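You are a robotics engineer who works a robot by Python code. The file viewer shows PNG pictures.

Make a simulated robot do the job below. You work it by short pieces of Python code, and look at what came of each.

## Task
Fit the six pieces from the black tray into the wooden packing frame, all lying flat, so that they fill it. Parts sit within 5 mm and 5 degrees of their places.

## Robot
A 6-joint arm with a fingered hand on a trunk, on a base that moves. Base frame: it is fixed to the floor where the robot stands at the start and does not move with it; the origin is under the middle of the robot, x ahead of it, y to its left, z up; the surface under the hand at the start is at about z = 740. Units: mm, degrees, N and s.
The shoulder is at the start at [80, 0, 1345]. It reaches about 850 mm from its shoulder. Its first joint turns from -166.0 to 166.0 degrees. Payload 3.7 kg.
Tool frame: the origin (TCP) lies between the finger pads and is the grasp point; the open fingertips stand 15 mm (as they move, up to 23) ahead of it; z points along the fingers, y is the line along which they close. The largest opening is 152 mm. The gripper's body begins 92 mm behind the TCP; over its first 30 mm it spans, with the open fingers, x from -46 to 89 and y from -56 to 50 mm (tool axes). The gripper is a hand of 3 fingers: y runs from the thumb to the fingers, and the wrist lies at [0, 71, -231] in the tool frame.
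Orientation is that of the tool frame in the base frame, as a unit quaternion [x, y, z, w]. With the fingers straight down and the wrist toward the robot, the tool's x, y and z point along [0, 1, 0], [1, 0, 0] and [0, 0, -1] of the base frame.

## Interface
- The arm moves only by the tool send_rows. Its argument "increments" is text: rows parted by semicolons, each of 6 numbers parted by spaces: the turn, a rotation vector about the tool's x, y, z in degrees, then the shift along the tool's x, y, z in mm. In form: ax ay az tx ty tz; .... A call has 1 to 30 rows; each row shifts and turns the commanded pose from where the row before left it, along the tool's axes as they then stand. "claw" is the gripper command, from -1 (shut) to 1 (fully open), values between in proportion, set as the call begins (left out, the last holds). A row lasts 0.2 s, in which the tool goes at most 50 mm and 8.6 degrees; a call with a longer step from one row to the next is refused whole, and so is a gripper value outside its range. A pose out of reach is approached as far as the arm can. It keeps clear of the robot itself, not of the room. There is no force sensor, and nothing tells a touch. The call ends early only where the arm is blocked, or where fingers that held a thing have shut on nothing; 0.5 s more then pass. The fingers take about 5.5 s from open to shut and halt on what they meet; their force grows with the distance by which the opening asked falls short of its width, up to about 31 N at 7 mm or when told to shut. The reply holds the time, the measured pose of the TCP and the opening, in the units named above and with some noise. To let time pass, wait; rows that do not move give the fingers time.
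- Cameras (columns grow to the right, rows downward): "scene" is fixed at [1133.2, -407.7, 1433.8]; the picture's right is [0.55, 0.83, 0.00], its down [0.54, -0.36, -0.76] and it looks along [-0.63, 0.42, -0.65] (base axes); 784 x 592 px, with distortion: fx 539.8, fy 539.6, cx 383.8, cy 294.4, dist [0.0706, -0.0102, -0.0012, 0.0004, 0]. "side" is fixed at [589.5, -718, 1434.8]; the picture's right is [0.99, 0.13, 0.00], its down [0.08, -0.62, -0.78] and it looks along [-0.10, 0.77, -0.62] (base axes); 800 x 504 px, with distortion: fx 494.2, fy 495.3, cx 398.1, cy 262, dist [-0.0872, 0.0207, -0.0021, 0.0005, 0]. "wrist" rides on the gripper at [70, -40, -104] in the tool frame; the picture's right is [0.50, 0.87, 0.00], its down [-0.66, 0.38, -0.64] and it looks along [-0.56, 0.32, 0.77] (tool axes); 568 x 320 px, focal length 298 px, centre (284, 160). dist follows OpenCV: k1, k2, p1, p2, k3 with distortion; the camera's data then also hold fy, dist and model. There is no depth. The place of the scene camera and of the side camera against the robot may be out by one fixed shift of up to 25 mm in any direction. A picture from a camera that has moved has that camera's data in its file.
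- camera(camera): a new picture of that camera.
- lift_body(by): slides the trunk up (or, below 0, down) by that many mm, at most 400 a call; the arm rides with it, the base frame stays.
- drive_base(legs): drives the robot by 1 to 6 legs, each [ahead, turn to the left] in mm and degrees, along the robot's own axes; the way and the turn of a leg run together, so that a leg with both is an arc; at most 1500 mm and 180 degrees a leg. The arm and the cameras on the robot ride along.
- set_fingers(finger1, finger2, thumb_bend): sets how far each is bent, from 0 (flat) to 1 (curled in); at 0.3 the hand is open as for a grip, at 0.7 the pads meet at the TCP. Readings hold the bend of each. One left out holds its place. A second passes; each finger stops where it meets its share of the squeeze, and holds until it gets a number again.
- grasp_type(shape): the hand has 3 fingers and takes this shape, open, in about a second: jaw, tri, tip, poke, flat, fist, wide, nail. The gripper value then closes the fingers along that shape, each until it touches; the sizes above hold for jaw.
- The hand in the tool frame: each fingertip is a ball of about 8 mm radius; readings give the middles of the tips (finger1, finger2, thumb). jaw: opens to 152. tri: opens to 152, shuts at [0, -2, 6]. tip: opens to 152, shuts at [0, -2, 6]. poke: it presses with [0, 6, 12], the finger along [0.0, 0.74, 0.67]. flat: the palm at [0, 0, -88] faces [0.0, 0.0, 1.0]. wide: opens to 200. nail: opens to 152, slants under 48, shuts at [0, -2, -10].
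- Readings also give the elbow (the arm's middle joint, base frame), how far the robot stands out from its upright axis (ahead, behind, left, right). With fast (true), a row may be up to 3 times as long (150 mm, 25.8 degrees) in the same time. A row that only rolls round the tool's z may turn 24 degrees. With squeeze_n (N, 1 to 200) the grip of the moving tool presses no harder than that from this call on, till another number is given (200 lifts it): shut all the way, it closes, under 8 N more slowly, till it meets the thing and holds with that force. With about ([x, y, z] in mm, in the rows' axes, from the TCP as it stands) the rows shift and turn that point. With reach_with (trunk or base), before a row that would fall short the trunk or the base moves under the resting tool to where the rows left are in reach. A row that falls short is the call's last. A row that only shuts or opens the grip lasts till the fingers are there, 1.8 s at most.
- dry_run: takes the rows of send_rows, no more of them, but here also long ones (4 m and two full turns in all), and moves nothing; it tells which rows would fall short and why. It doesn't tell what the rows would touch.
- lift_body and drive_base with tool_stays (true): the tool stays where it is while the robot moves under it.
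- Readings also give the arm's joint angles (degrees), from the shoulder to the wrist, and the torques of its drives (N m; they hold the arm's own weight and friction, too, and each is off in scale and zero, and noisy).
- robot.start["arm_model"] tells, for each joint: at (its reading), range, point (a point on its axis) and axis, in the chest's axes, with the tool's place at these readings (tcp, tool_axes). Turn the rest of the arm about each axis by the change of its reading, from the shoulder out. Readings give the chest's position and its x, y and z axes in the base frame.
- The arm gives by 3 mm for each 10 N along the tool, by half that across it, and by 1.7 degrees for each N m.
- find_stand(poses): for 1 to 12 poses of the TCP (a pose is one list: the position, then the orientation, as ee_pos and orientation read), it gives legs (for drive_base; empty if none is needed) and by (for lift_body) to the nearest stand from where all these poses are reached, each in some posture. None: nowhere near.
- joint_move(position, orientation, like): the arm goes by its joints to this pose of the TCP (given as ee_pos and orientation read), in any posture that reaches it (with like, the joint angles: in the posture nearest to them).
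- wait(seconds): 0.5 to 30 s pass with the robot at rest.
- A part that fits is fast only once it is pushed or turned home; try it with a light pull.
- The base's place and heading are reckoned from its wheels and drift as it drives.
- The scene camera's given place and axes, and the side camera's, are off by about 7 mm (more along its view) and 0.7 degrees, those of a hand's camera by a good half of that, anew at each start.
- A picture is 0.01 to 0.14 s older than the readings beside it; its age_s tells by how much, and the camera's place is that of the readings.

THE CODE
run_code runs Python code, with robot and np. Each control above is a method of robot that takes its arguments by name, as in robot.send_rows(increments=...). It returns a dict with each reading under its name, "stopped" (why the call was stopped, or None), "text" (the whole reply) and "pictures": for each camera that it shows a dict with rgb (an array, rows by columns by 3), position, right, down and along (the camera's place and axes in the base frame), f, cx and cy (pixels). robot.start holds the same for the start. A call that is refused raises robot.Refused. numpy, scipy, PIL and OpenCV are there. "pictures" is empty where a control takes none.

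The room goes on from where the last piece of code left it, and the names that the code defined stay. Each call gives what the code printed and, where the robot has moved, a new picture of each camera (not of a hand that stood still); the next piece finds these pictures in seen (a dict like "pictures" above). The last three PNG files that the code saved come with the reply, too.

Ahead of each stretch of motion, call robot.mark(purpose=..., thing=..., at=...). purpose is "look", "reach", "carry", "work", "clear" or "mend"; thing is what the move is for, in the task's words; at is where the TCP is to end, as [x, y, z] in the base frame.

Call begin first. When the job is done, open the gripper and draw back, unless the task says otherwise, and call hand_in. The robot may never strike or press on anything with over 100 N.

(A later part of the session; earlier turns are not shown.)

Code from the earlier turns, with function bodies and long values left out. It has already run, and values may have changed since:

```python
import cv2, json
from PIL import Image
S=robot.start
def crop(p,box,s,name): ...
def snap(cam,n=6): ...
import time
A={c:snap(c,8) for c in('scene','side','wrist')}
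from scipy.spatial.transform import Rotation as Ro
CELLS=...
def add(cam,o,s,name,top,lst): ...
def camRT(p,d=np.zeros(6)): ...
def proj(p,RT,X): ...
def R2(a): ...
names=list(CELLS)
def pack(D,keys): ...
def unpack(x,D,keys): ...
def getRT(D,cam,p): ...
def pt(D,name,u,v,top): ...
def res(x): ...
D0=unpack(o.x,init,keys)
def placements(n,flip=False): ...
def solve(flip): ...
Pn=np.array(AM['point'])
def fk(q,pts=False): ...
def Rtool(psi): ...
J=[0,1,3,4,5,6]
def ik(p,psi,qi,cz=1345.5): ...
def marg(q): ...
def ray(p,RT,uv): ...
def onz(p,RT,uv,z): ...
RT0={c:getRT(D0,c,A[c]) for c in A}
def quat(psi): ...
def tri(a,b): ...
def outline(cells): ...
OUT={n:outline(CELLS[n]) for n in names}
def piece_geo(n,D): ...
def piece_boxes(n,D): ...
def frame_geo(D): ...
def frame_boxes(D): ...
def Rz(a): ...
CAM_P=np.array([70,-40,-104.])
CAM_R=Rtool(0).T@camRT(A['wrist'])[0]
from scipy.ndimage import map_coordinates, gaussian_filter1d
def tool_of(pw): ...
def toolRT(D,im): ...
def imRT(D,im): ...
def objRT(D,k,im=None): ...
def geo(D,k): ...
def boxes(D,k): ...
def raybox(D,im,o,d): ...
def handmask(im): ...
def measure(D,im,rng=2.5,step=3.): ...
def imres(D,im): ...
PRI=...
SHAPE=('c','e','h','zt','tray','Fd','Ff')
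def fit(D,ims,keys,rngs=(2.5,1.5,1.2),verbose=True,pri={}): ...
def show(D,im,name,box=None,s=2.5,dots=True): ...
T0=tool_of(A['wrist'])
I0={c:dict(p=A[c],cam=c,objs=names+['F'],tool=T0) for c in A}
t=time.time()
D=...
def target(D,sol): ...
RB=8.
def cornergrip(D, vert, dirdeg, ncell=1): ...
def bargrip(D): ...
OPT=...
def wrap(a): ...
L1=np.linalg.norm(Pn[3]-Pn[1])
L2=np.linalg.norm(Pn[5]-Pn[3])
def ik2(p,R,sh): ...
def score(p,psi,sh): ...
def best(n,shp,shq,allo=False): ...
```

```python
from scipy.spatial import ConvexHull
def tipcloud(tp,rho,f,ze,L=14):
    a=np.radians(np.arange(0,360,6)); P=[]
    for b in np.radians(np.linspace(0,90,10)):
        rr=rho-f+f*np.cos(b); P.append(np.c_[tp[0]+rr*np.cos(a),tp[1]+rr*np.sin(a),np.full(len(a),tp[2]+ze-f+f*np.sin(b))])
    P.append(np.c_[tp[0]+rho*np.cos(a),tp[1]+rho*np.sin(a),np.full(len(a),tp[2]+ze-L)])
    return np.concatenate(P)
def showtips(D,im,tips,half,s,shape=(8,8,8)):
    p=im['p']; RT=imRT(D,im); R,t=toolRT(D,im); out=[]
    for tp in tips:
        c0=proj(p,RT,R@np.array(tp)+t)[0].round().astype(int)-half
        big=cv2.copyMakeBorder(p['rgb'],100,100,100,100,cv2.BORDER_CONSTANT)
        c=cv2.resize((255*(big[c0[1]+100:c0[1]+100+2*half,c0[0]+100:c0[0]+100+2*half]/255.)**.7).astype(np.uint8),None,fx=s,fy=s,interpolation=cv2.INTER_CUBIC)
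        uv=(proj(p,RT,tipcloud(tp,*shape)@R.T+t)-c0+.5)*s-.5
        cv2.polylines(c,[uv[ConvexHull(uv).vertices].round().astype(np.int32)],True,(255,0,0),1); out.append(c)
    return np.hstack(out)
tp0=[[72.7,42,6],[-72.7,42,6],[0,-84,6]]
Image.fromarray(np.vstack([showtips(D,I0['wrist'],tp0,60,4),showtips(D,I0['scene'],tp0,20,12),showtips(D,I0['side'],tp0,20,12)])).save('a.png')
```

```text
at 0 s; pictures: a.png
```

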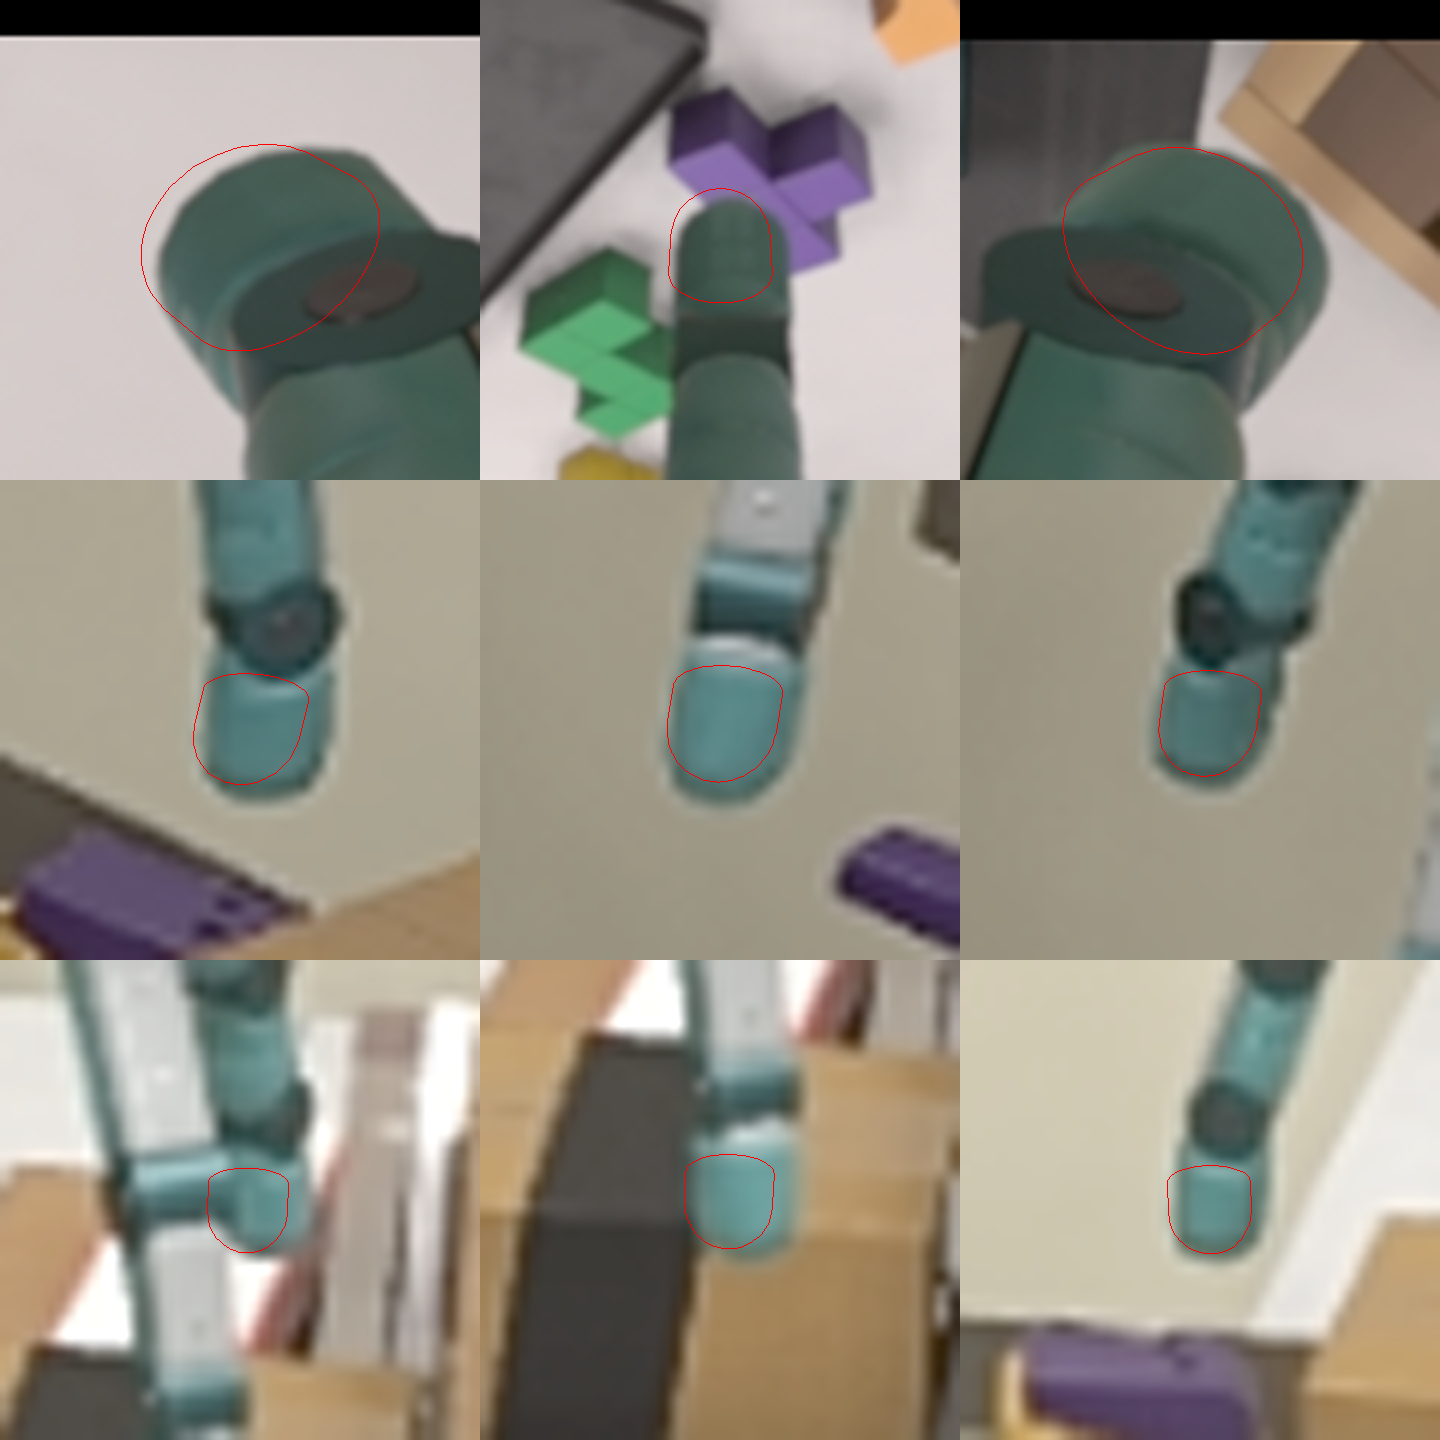

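```python
from scipy.interpolate import BSpline
def Rw(w):   # w = x,y,z,heading,tilt about the tool's x
    return Rtool(w[3])@Ro.from_rotvec([np.radians(w[4]) if len(w)>4 else 0,0,0]).as_matrix()
def path(ctrl,vmax=42,wmax=7.5,ramp=3,end=.2):
    C=np.array([np.r_[c,np.zeros(5-len(c))] for c in ctrl],float); k=min(2,len(C)-1)
    kn=np.r_[[0]*k,np.linspace(0,1,len(C)-k+1),[1]*k]; W=BSpline(kn,C,k)(np.linspace(0,1,600))
    d=np.diff(W,axis=0); s=np.r_[0,np.cumsum(np.maximum(np.linalg.norm(d[:,:3],axis=1)/vmax,np.linalg.norm(d[:,3:],axis=1)/wmax)+1e-12)]
    n=1
    while True:
        i=np.arange(n); v=np.minimum(1,end+np.minimum(i,n-1-i)*(1-end)/ramp)
        if v.sum()>=s[-1]: break
        n+=1
    ss=np.cumsum(v)/v.sum()*s[-1]
    return np.stack([np.interp(ss,s,W[:,j]) for j in range(5)],1)
def torows(w0,W):
    out=[]; p,R=np.array(w0[:3]),Rw(w0)
    for w in W:
        R1=Rw(w); out.append(np.r_[np.degrees(Ro.from_matrix(R.T@R1).as_rotvec()),R.T@(w[:3]-p)]); p,R=w[:3],R1
    return '; '.join(' '.join('%.4f'%a for a in r) for r in out)
CMD=np.r_[T0[1],0,0]; print(CMD)
LAST=S
def shoulder():
    return np.array(LAST['chest position'])+80*np.array(LAST['chest axes'][0])
def check(W,sh=None,every=2):
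    for w in list(W[::every])+[W[-1]]:
        q,sl,el=ik2(w[:3],Rw(w),shoulder() if sh is None else sh); print(w.round(),q[J].round(),'slack',round(sl),'marg',round(marg(q)),'elbow',el.round())
def claw(r): return (r-8)*2/76-1
GR={'L':dict(g=cornergrip(D,(1,2),225)[0],a=45+240,r=cornergrip(D,(1,2),225)[2])}
def pickpose(n,k=None):
    k=k or n; G=GR[n]; R,t=objRT(D,k); return np.r_[R@np.r_[G['g'],0]+t,wrap(D[k][2]+G['a']),0]
w=pickpose('L'); print(w,GR)
W=path([CMD,[490,160,915,-35],[w[0],w[1]+10,860,w[3]],w+[0,0,42,0,0]]); print(len(W)); check(W)
print(robot.dry_run(increments=torows(CMD,list(W)+[w]))['text'])
```

```text
[468.6 373.5 981.6   0.    0. ]
[516.87 -30.44 777.67 -69.36   0.  ] {'L': {'g': array([47.23, 81.23]), 'a': 285, 'r': np.float64(29.14568453483614)}}
14
[469. 366. 979.  -1.   0.] [ -38.   64.   30.   29. -123.   49.] slack 6 marg -8 elbow [ 333.  201. 1228.]
[474. 319. 964.  -9.   0.] [ -33.   53.   51.   35. -130.   59.] slack 32 marg -15 elbow [ 325.  162. 1167.]
[483. 240. 940. -22.   0.] [ -24.   42.   67.   39. -132.   68.] slack 65 marg -17 elbow [ 313.  106. 1116.]
[491. 161. 916. -36.   0.] [ -14.   35.   75.   41. -131.   72.] slack 85 marg -16 elbow [ 300.   57. 1087.]
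[502.  83. 892. -50.   0.] [  -3.   31.   77.   40. -127.   73.] slack 89 marg -12 elbow [ 288.   13. 1073.]
[513.   7. 862. -64.   0.] [   7.   31.   72.   39. -121.   72.] slack 76 marg -6 elbow [ 283.  -24. 1069.]
[517. -28. 827. -69.   0.] [  12.   31.   63.   36. -114.   67.] slack 56 marg 1 elbow [ 284.  -41. 1072.]
[517. -30. 820. -69.   0.] [  12.   32.   61.   36. -112.   66.] slack 51 marg 3 elbow [ 284.  -42. 1073.]
would fall short: row 2, 3, 4, 5, 6, 7, 11, 12, 13, 15 (row 2: joint 3 at its end (1 is at the shoulder); short by 20.0 mm and 3.0 degrees; another posture of the arm reaches the last pose; with reach_with the robot looks for a place from which the rows are in reach)
fingertips at the last pose, as now bent (base frame): [[600.0, -44.0, 771.0], [463.0, -95.0, 771.0], [487.0, 48.0, 771.0]]
at 0 s; pictures: scene, wrist, side
```

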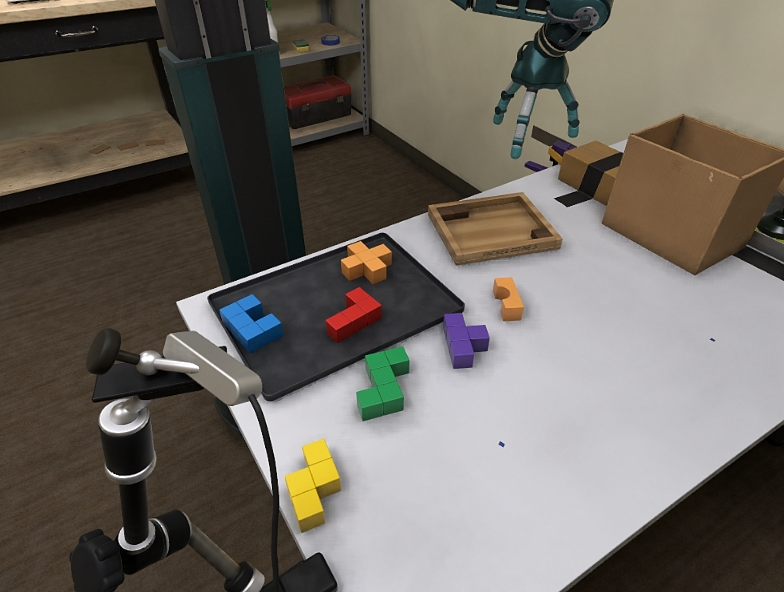

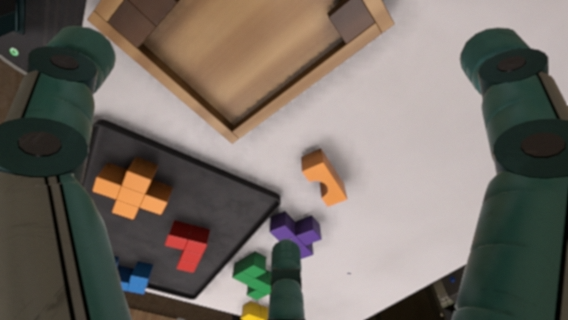

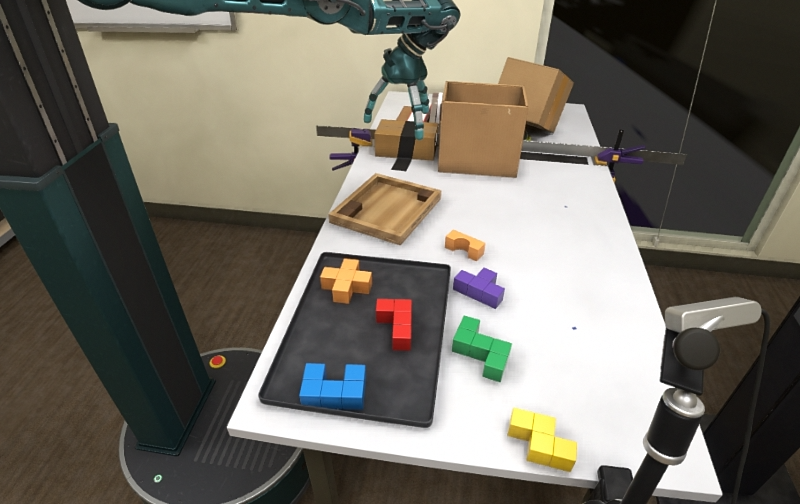

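```python
for ctrl in ([CMD,[480,310,905,-42],[w[0],100,850,w[3]],w+[0,0,42,0,0]],[CMD,[480,300,930,-45],[w[0],100,860,w[3]-5],w+[0,0,42,0,0]]):
    W=path(ctrl); print(len(W)); check(W,every=1)
    print(robot.dry_run(increments=torows(CMD,list(W)+[w]))['text'])
```

```text
17
[469. 371. 979.  -1.   0.] [ -39.   66.   25.   29. -120.   48.] slack 3 marg -5 elbow [ 335.  205. 1240.]
[470. 366. 973.  -5.   0.] [ -38.   63.   31.   31. -121.   53.] slack 7 marg -6 elbow [ 333.  198. 1222.]
[472. 357. 963. -10.   0.] [ -37.   59.   37.   33. -121.   58.] slack 13 marg -6 elbow [ 330.  186. 1200.]
[474. 343. 950. -17.   0.] [ -35.   54.   45.   36. -120.   65.] slack 22 marg -5 elbow [ 325.  171. 1175.]
[477. 327. 936. -25.   0.] [ -33.   50.   51.   38. -119.   71.] slack 31 marg -4 elbow [ 319.  155. 1153.]
[480. 308. 923. -32.   0.] [ -30.   46.   56.   40. -117.   76.] slack 41 marg -2 elbow [ 313.  137. 1133.]
[484. 286. 909. -39.   0.] [ -28.   42.   61.   41. -115.   81.] slack 50 marg 0 elbow [ 306.  119. 1115.]
[489. 258. 895. -46.   0.] [ -24.   38.   65.   41. -113.   84.] slack 60 marg 2 elbow [ 298.   99. 1099.]
[496. 221. 882. -53.   0.] [ -20.   35.   69.   41. -111.   86.] slack 69 marg 4 elbow [ 291.   76. 1085.]
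[502. 182. 872. -58.   0.] [ -15.   32.   71.   41. -111.   86.] slack 74 marg 4 elbow [ 285.   55. 1075.]
[507. 143. 862. -62.   0.] [ -10.   30.   72.   41. -111.   85.] slack 76 marg 4 elbow [ 281.   36. 1069.]
[511. 104. 852. -65.   0.] [  -5.   29.   72.   40. -111.   82.] slack 76 marg 4 elbow [ 278.   17. 1066.]
[514.  64. 842. -67.   0.] [   0.   29.   70.   40. -112.   78.] slack 72 marg 3 elbow [ 277.    0. 1064.]
[516.  25. 833. -69.   0.] [   5.   30.   68.   38. -112.   74.] slack 65 marg 3 elbow [ 279.  -17. 1066.]
[517.  -4. 826. -69.   0.] [   9.   30.   65.   37. -112.   70.] slack 58 marg 3 elbow [ 281.  -30. 1069.]
[517. -23. 822. -69.   0.] [  11.   31.   62.   36. -112.   67.] slack 53 marg 3 elbow [ 283.  -39. 1071.]
[517. -30. 820. -69.   0.] [  12.   32.   61.   36. -112.   66.] slack 51 marg 3 elbow [ 284.  -42. 1073.]
[517. -30. 820. -69.   0.] [  12.   32.   61.   36. -112.   66.] slack 51 marg 3 elbow [ 284.  -42. 1073.]
would fall short: row 3, 4, 5, 6, 7, 8, 11, 12, 13, 14, 15, 16, 17, 18 (row 3: joint 3 at its end (1 is at the shoulder); short by 15.0 mm and 5.0 degrees; another posture of the arm reaches the last pose; with reach_with the robot looks for a place from which the rows are in reach)
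fingertips at the last pose, as now bent (base frame): [[600.0, -44.0, 771.0], [463.0, -95.0, 771.0], [487.0, 48.0, 771.0]]
18
[469. 371. 980.  -1.   0.] [ -39.   66.   25.   29. -121.   49.] slack 3 marg -6 elbow [ 335.  205. 1239.]
[470. 366. 976.  -5.   0.] [ -38.   63.   32.   31. -122.   53.] slack 8 marg -7 elbow [ 332.  198. 1221.]
[471. 356. 970. -10.   0.] [ -37.   59.   39.   34. -123.   59.] slack 15 marg -8 elbow [ 329.  186. 1199.]
[473. 343. 962. -17.   0.] [ -35.   54.   47.   37. -123.   66.] slack 25 marg -8 elbow [ 325.  172. 1176.]
[476. 328. 953. -24.   0.] [ -33.   51.   53.   39. -121.   73.] slack 35 marg -6 elbow [ 320.  156. 1156.]
[479. 311. 943. -31.   0.] [ -31.   47.   59.   41. -120.   78.] slack 46 marg -5 elbow [ 315.  141. 1138.]
[482. 292. 934. -38.   0.] [ -28.   43.   64.   42. -118.   83.] slack 56 marg -3 elbow [ 309.  124. 1121.]
[486. 270. 923. -45.   0.] [ -26.   40.   68.   42. -116.   87.] slack 67 marg -1 elbow [ 302.  107. 1106.]
[491. 242. 911. -52.   0.] [ -22.   36.   72.   43. -114.   90.] slack 76 marg 1 elbow [ 294.   88. 1092.]
[497. 207. 898. -59.   0.] [ -18.   33.   75.   43. -113.   92.] slack 84 marg 2 elbow [ 287.   67. 1080.]
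[503. 171. 885. -63.   0.] [ -13.   31.   76.   42. -112.   91.] slack 87 marg 3 elbow [ 281.   48. 1071.]
[508. 134. 872. -67.   0.] [  -8.   30.   76.   42. -111.   89.] slack 87 marg 4 elbow [ 277.   30. 1066.]
[512.  97. 860. -69.   0.] [  -4.   29.   75.   41. -111.   86.] slack 84 marg 4 elbow [ 275.   13. 1063.]
[514.  59. 848. -70.   0.] [   1.   29.   73.   40. -112.   81.] slack 77 marg 3 elbow [ 275.   -3. 1063.]
[516.  22. 836. -71.   0.] [   6.   29.   69.   39. -112.   76.] slack 68 marg 3 elbow [ 277.  -19. 1065.]
[517.  -5. 827. -70.   0.] [   9.   30.   65.   38. -112.   71.] slack 60 marg 3 elbow [ 280.  -31. 1068.]
[517. -23. 822. -70.   0.] [  11.   31.   63.   36. -112.   67.] slack 54 marg 3 elbow [ 283.  -39. 1071.]
[517. -30. 820. -69.   0.] [  12.   32.   61.   36. -112.   66.] slack 51 marg 3 elbow [ 284.  -42. 1073.]
[517. -30. 820. -69.   0.] [  12.   32.   61.   36. -112.   66.] slack 51 marg 3 elbow [ 284.  -42. 1073.]
would fall short: row 3, 4, 5, 6, 7, 8, 11, 12, 13, 14, 15, 16, 17, 19 (row 3: joint 3 at its end (1 is at the shoulder); short by 13.0 mm and 5.0 degrees; another posture of the arm reaches the last pose; with reach_with the robot looks for a place from which the rows are in reach)
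fingertips at the last pose, as now bent (base frame): [[600.0, -44.0, 771.0], [463.0, -95.0, 771.0], [487.0, 49.0, 771.0]]
at 0 s; pictures: scene, wrist, side
```

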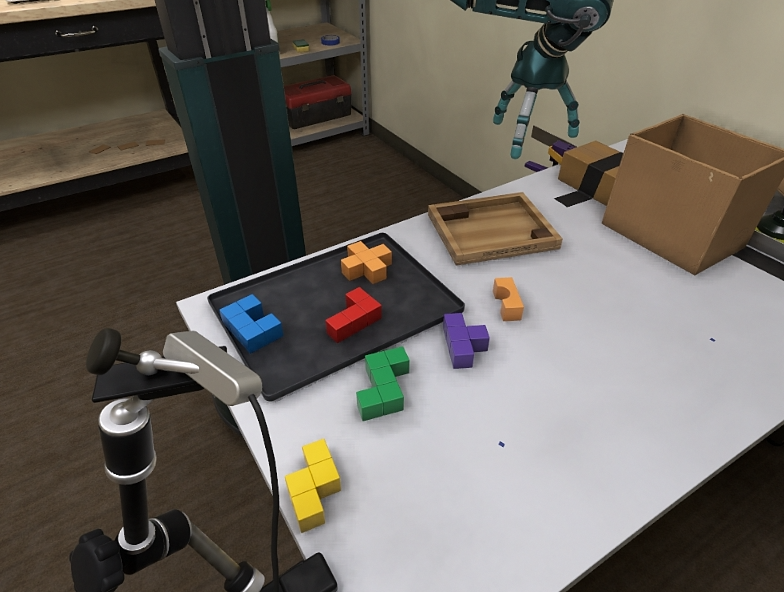

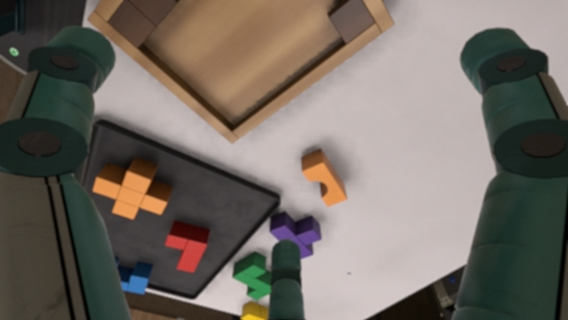

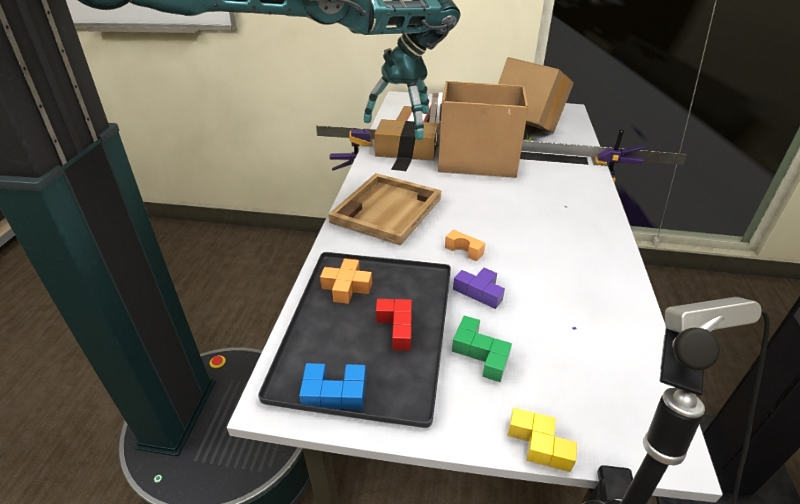

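```python
def rep(r):
    global LAST
    if 'ee_pos' in r: LAST=r
    print({k:r.get(k) for k in('stopped','t','ee_pos','orientation','gripper_width','bend','fingertips','joint angles','joint torques','chest position')})
def pose_of(T):
    R,t=T; psi=np.degrees(np.arctan2(R[1,1],R[0,1])); return np.r_[t,psi,np.degrees(Ro.from_matrix(Rtool(psi).T@R).as_rotvec())[:2]]
w1=np.array([503,130,872,-66,0.]); q,sl,el=ik2(w1[:3],Rw(w1),shoulder()); print(q,sl)
robot.mark(purpose='reach',thing='red L piece',at=[float(a) for a in w[:3]])
r=robot.joint_move(position=list(map(float,w1[:3])),orientation=list(map(float,quat(w1[3]))),like=list(map(float,q)))
print(r['text']); LAST=r; CMD=w1
p=snap('wrist',4); print(pose_of(tool_of(p)))
IM=[]
def addim(p,objs,base=None,**kw):
    k='p%d'%len(IM); D[k]=np.zeros(6); PRI[k]=(0,[.5,.5,.5,.12,.12,.12])
    im=dict(p=p,cam='wrist',objs=list(objs),tool=tool_of(p),key=k,base=base,**kw); IM.append(im); return im
D['p0']=np.zeros(6); PRI['p0']=(0,[.5,.5,.5,.12,.12,.12]); I0['wrist']['key']='p0'; IM.append(I0['wrist'])
im=addim(p,names+['F']); show(D,im,'a.png')
```

```text
[  -8.15   28.7     0.     77.56   42.01 -112.52   88.7 ] 90.80725050997125
t: 2.5
ee_pos: [503.8, 130.2, 870.1]
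orientation: [0.978, 0.207, 0.0, -0.001]
gripper_width: 151.8
shape: jaw
bend: [0.3, 0.3, 0.3]
fingertips: [[72.9, 42.7, 6.3], [-72.7, 42.2, 6.2], [0.0, -84.6, 5.8]]
joint angles: [-8.2, 28.9, 0.0, 77.2, 42.1, -112.4, 88.7]
joint torques: [-0.04, 12.59, -0.64, 5.19, 0.39, -0.2, 0.13]
elbow: [273.2, 28.0, 1062.4]
trunk travel left (down, up): [-706.0, 134.0]
robot x, y, heading: [-1.4, -0.4, 0.2]
stands out: [597.0, 268.0, 304.0, 304.0]
chest position: [1.0, 0.7, 1345.5]
chest axes: [[1.0, 0.0, -0.0002], [0.0, 1.0, -0.0001], [0.0002, 0.0001, 1.0]]
[504.39 129.   871.63 -66.08   0.08   0.01]
at 2 s; pictures: scene, wrist, side, a.png
```

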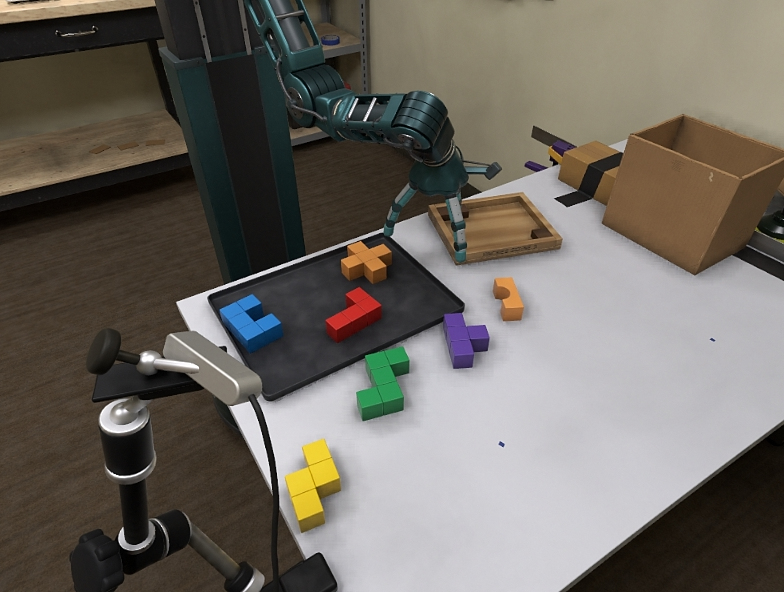

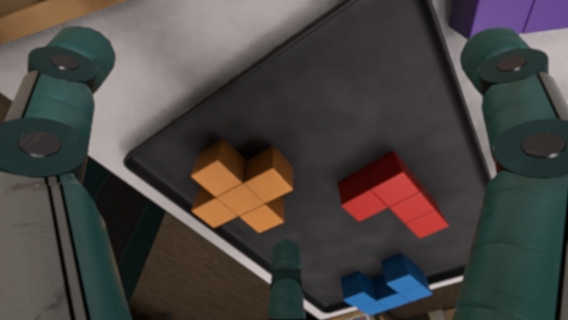

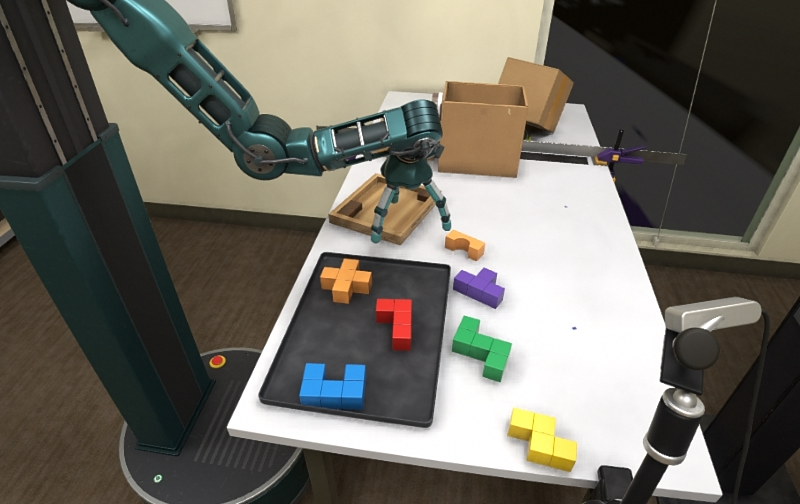

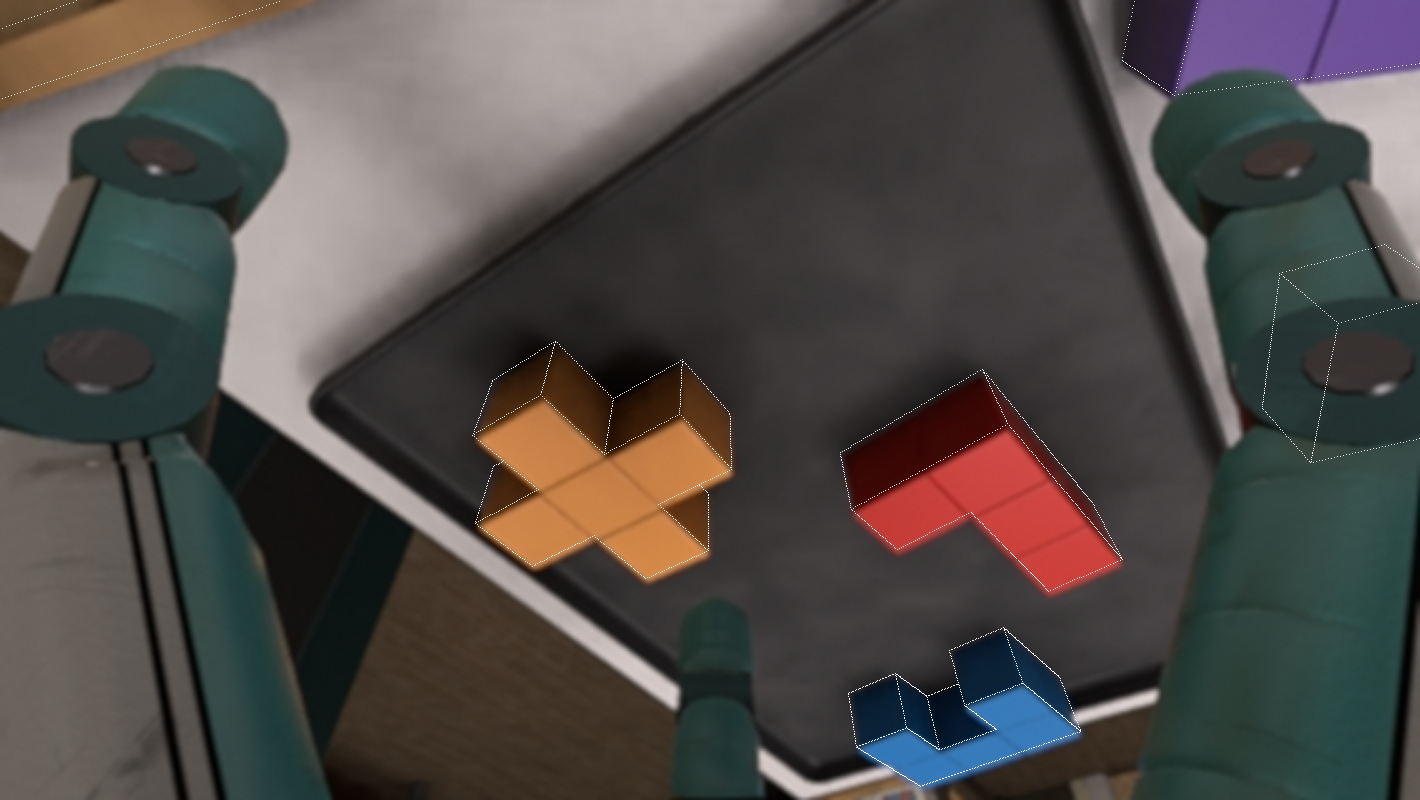

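```python
FIX=[I0['scene'],I0['side']]
for f_ in FIX: f_['w']=.5
IM[1]['excl']=I0['wrist']['excl']
GK=['scene','side','wrist','shift','c','e','h','zt','tray']+names+['F','Fd','Ff']
D=fit(D,FIX+IM,GK+[i['key'] for i in IM],rngs=(4,2,1.2),verbose=False)
OFF=np.zeros(5)
def cur(im):  # the tool's pose in the model's frame
    return pose_of(toolRT(D,im))
def go(ctrl,r=None,dry=True,pad=0,pk={},**kw):
    global CMD
    W=path([CMD]+[np.array(c,float) for c in ctrl],**pk); W=list(W)+[W[-1]]*pad; rows=torows(CMD,W)
    if dry:
        t=robot.dry_run(increments=rows)['text']
        if 'would fall short' in t: check(W); raise RuntimeError(t)
    if r is not None: kw['claw']=float(claw(r))
    o=robot.send_rows(increments=rows,**kw); CMD=W[-1]; print(len(W),'rows'); rep(o)
    if o['stopped']: raise RuntimeError(o['text'])
    return o
CMD=np.r_[pose_of(IM[1]['tool'])[:4],0]
w=pickpose('L'); print(w)
o=go([[w[0],w[1]+15,835,w[3]],w+[0,0,32,0,0]],r=42,pk=dict(vmax=25))
p=snap('wrist',4); print(CMD,pose_of(tool_of(p)))
im=addim(p,names+['F'])
D=fit(D,FIX+IM,GK+[i['key'] for i in IM],rngs=(4,2,1.2)); show(D,im,'a.png'); print(pickpose('L'))
```

```text
[515.   -31.43 777.73 -69.4    0.  ]
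11 rows
{'stopped': None, 't': 5.2, 'ee_pos': [513.8, -30.2, 810.4], 'orientation': [0.984, 0.181, 0.0, 0.0], 'gripper_width': 67.2, 'bend': [0.52, 0.52, 0.52], 'fingertips': [[35.8, 21.3, 5.7], [-36.6, 21.5, 6.1], [0.6, -41.9, 5.6]], 'joint angles': [12.0, 31.0, 0.0, 60.0, 35.4, -111.3, 64.2], 'joint torques': [0.35, 13.42, -0.44, 4.95, 0.33, -0.36, 0.16], 'chest position': [0.6, 0.6, 1345.5]}
[515.   -31.43 809.73 -69.4    0.  ] [513.01 -29.85 810.22 -68.99   0.14   0.07]
scene [-0.4   4.61 -2.02 -0.08 -0.46  0.48] +- [3.12 2.87 4.32 0.03 0.13 0.11]
side [-1.93 -4.48  2.85 -0.31  0.16 -0.34] +- [3.1  2.87 4.33 0.02 0.13 0.11]
wrist [-0.65 -0.61  0.33  0.64 -0.21  0.05] +- [1.02 1.78 2.23 0.07 0.12 0.14]
shift [ 4.14 11.9  -1.77] +- [4.1  4.25 4.46]
c [33.96] +- [0.1]
e [0.68] +- [0.02]
h [32.25] +- [0.1]
zt [742.2] +- [2.66]
tray [3.64] +- [0.09]
X [339.33  -0.5   -1.48] +- [0.8  0.79 0.17]
L [ 474.91 -114.92    5.36] +- [1.2  1.17 0.17]
U [ 378.59 -254.11    5.88] +- [1.44 1.38 0.19]
T [610.4   72.75 -28.85] +- [1.17 1.22 0.19]
Z [ 606.51 -129.2   -15.95] +- [1.45 1.44 0.18]
S [ 705.05 -293.72  -10.45] +- [1.96 1.93 0.19]
F [432.27 350.34 -20.37] +- [0.88 0.91 0.17]
Fd [171.34 204.5   13.76  26.23] +- [0.48 0.58 0.05 0.14]
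Ff [10.25 26.34 34.34 67.54 33.84 33.47] +- [0.15 0.31 0.33 0.76 0.14 0.18]
p0 [ 0.   -0.06 -0.71 -0.   -0.14  0.13] +- [0.49 0.49 0.39 0.07 0.07 0.07]
p1 [-0.26  0.87  0.07  0.13 -0.   -0.02] +- [0.41 0.4  0.3  0.07 0.07 0.07]
p2 [ 0.25 -0.84  0.62  0.04  0.02 -0.12] +- [0.42 0.42 0.36 0.07 0.07 0.07]
[('scene', 666, 0.51), ('side', 572, 0.52), ('wrist', 538, 0.66), ('wrist', 417, 0.87), ('wrist', 409, 0.86)]
[514.35 -29.63 778.09 -69.64   0.  ]
at 5 s; pictures: scene, wrist, side, a.png
```

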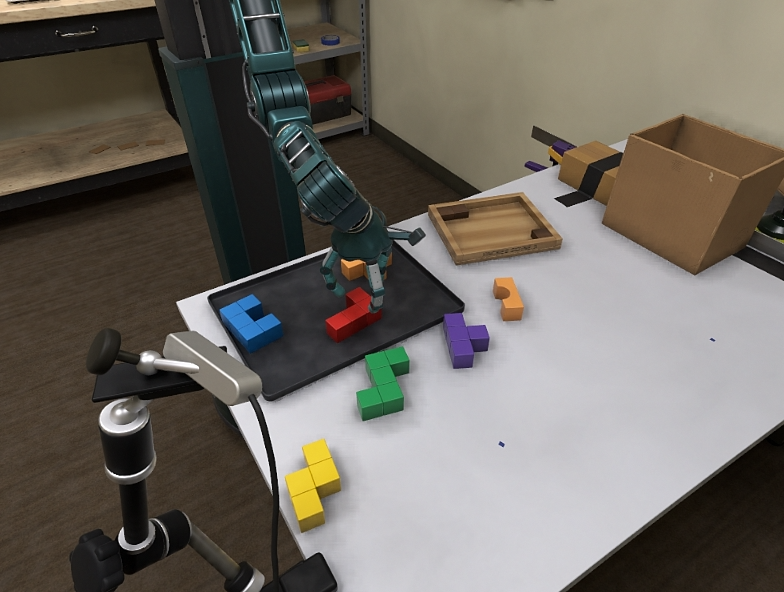

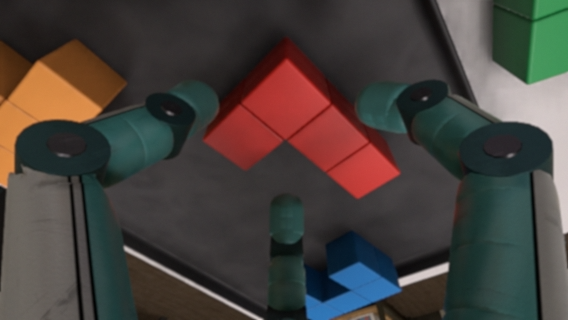

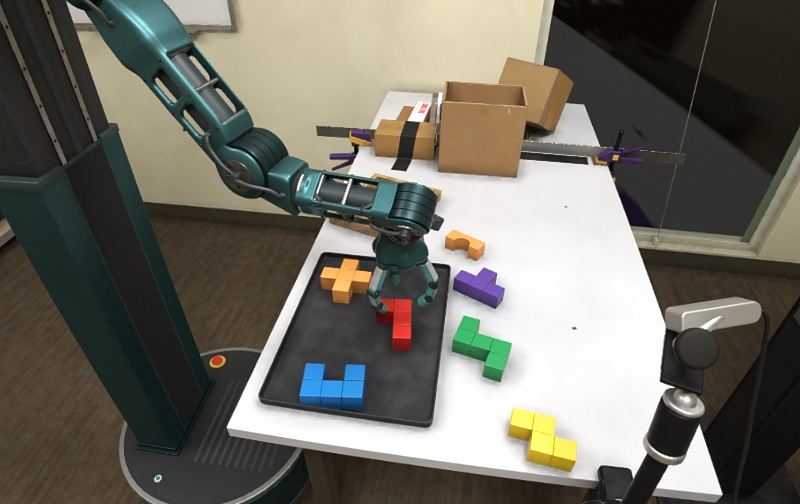

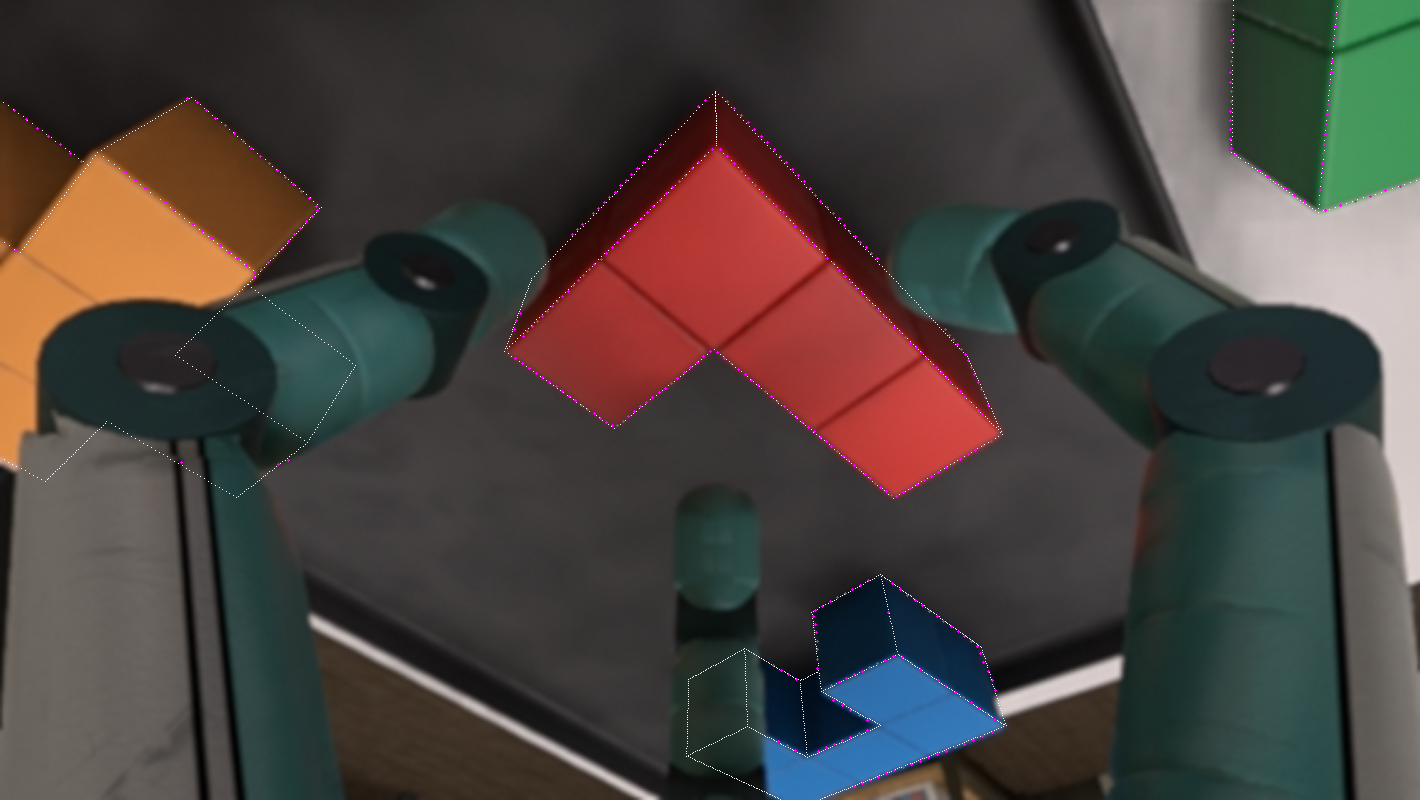

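```python
a0=pose_of(IM[1]['tool'])
CMD=np.r_[np.array([503,130,872.])+Rz(-66-a0[3])@(CMD[:3]-a0[:3]),CMD[3]+(-66-a0[3]),0]; print(CMD)
def blend(Ts,ws):
    ws=np.array(ws,float)/sum(ws)
    return Ro.from_matrix([T[0] for T in Ts]).mean(ws).as_matrix(), sum(w*np.array(T[1]) for w,T in zip(ws,Ts))
def eeT(r): return Ro.from_quat(r['orientation']).as_matrix(),np.array(r['ee_pos'])
IM[0]['tool']=blend([T0,eeT(S),(Rtool(0),[469.2,374.5,980.9])],[1,1,1])
IM[1]['tool']=blend([tool_of(IM[1]['p']),eeT(r),(Rtool(-66),[503,130,872])],[1,1,1.5])
IM[2]['tool']=blend([tool_of(IM[2]['p']),eeT(o),(Rw(CMD),CMD[:3])],[1,1,1.5])
B={c:snap(c,4) for c in('scene','side')}
for im in FIX+IM: im['p'].setdefault('raw',im['p']['rgbf'])
def setgamma(g,ims):
    for im in ims: im['p']['rgbf']=255*(im['p']['raw']/255)**g*(1.0 if g==1 else 1.15)
for g in (1,1.4,1.8,2.2):
    setgamma(g,IM)
    Dg=fit(D,FIX+IM,GK+[i['key'] for i in IM],rngs=(1.5,1.2),verbose=False)
    print(g,Dg['c'],Dg['e'],Dg['h'],Dg['Fd'],Dg['wrist'],[ (round(float(np.median(np.abs(imres(Dg,im)*np.concatenate([m['sig'] for m in im['M']])))),3),len(imres(Dg,im))) for im in FIX+IM])
setgamma(1,IM)
tp=LAST['fingertips']
Image.fromarray(np.vstack([showtips(D,IM[2],tp,48,5)]+[showtips(D,dict(p=B[c],cam=c,tool=IM[2]['tool']),tp,20,12) for c in B])).save('a.png')
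```

```text
[513.83 -30.41 810.1  -69.32   0.  ]
1 [33.95] [0.65] [32.28] [171.35 204.5   13.76  26.31] [-1.73 -0.87 -0.33  0.65 -0.03 -0.11] [(0.116, 665), (0.108, 573), (0.142, 532), (0.195, 402), (0.245, 430)]
1.4 [33.94] [0.72] [32.38] [171.58 204.7   13.65  26.39] [-1.54 -0.85 -0.29  0.65 -0.03 -0.1 ] [(0.108, 665), (0.109, 575), (0.116, 525), (0.153, 408), (0.219, 408)]
1.8 [33.95] [0.81] [32.33] [171.62 204.78  13.57  26.58] [-1.56 -0.8  -0.26  0.64 -0.02 -0.11] [(0.106, 675), (0.11, 590), (0.106, 502), (0.114, 327), (0.22, 351)]
2.2 [33.98] [0.92] [32.41] [171.76 204.97  13.48  26.7 ] [-1.51 -0.72 -0.17  0.63 -0.01 -0.11] [(0.123, 675), (0.124, 581), (0.088, 474), (0.086, 282), (0.193, 305)]
at 5 s; pictures: a.png
```

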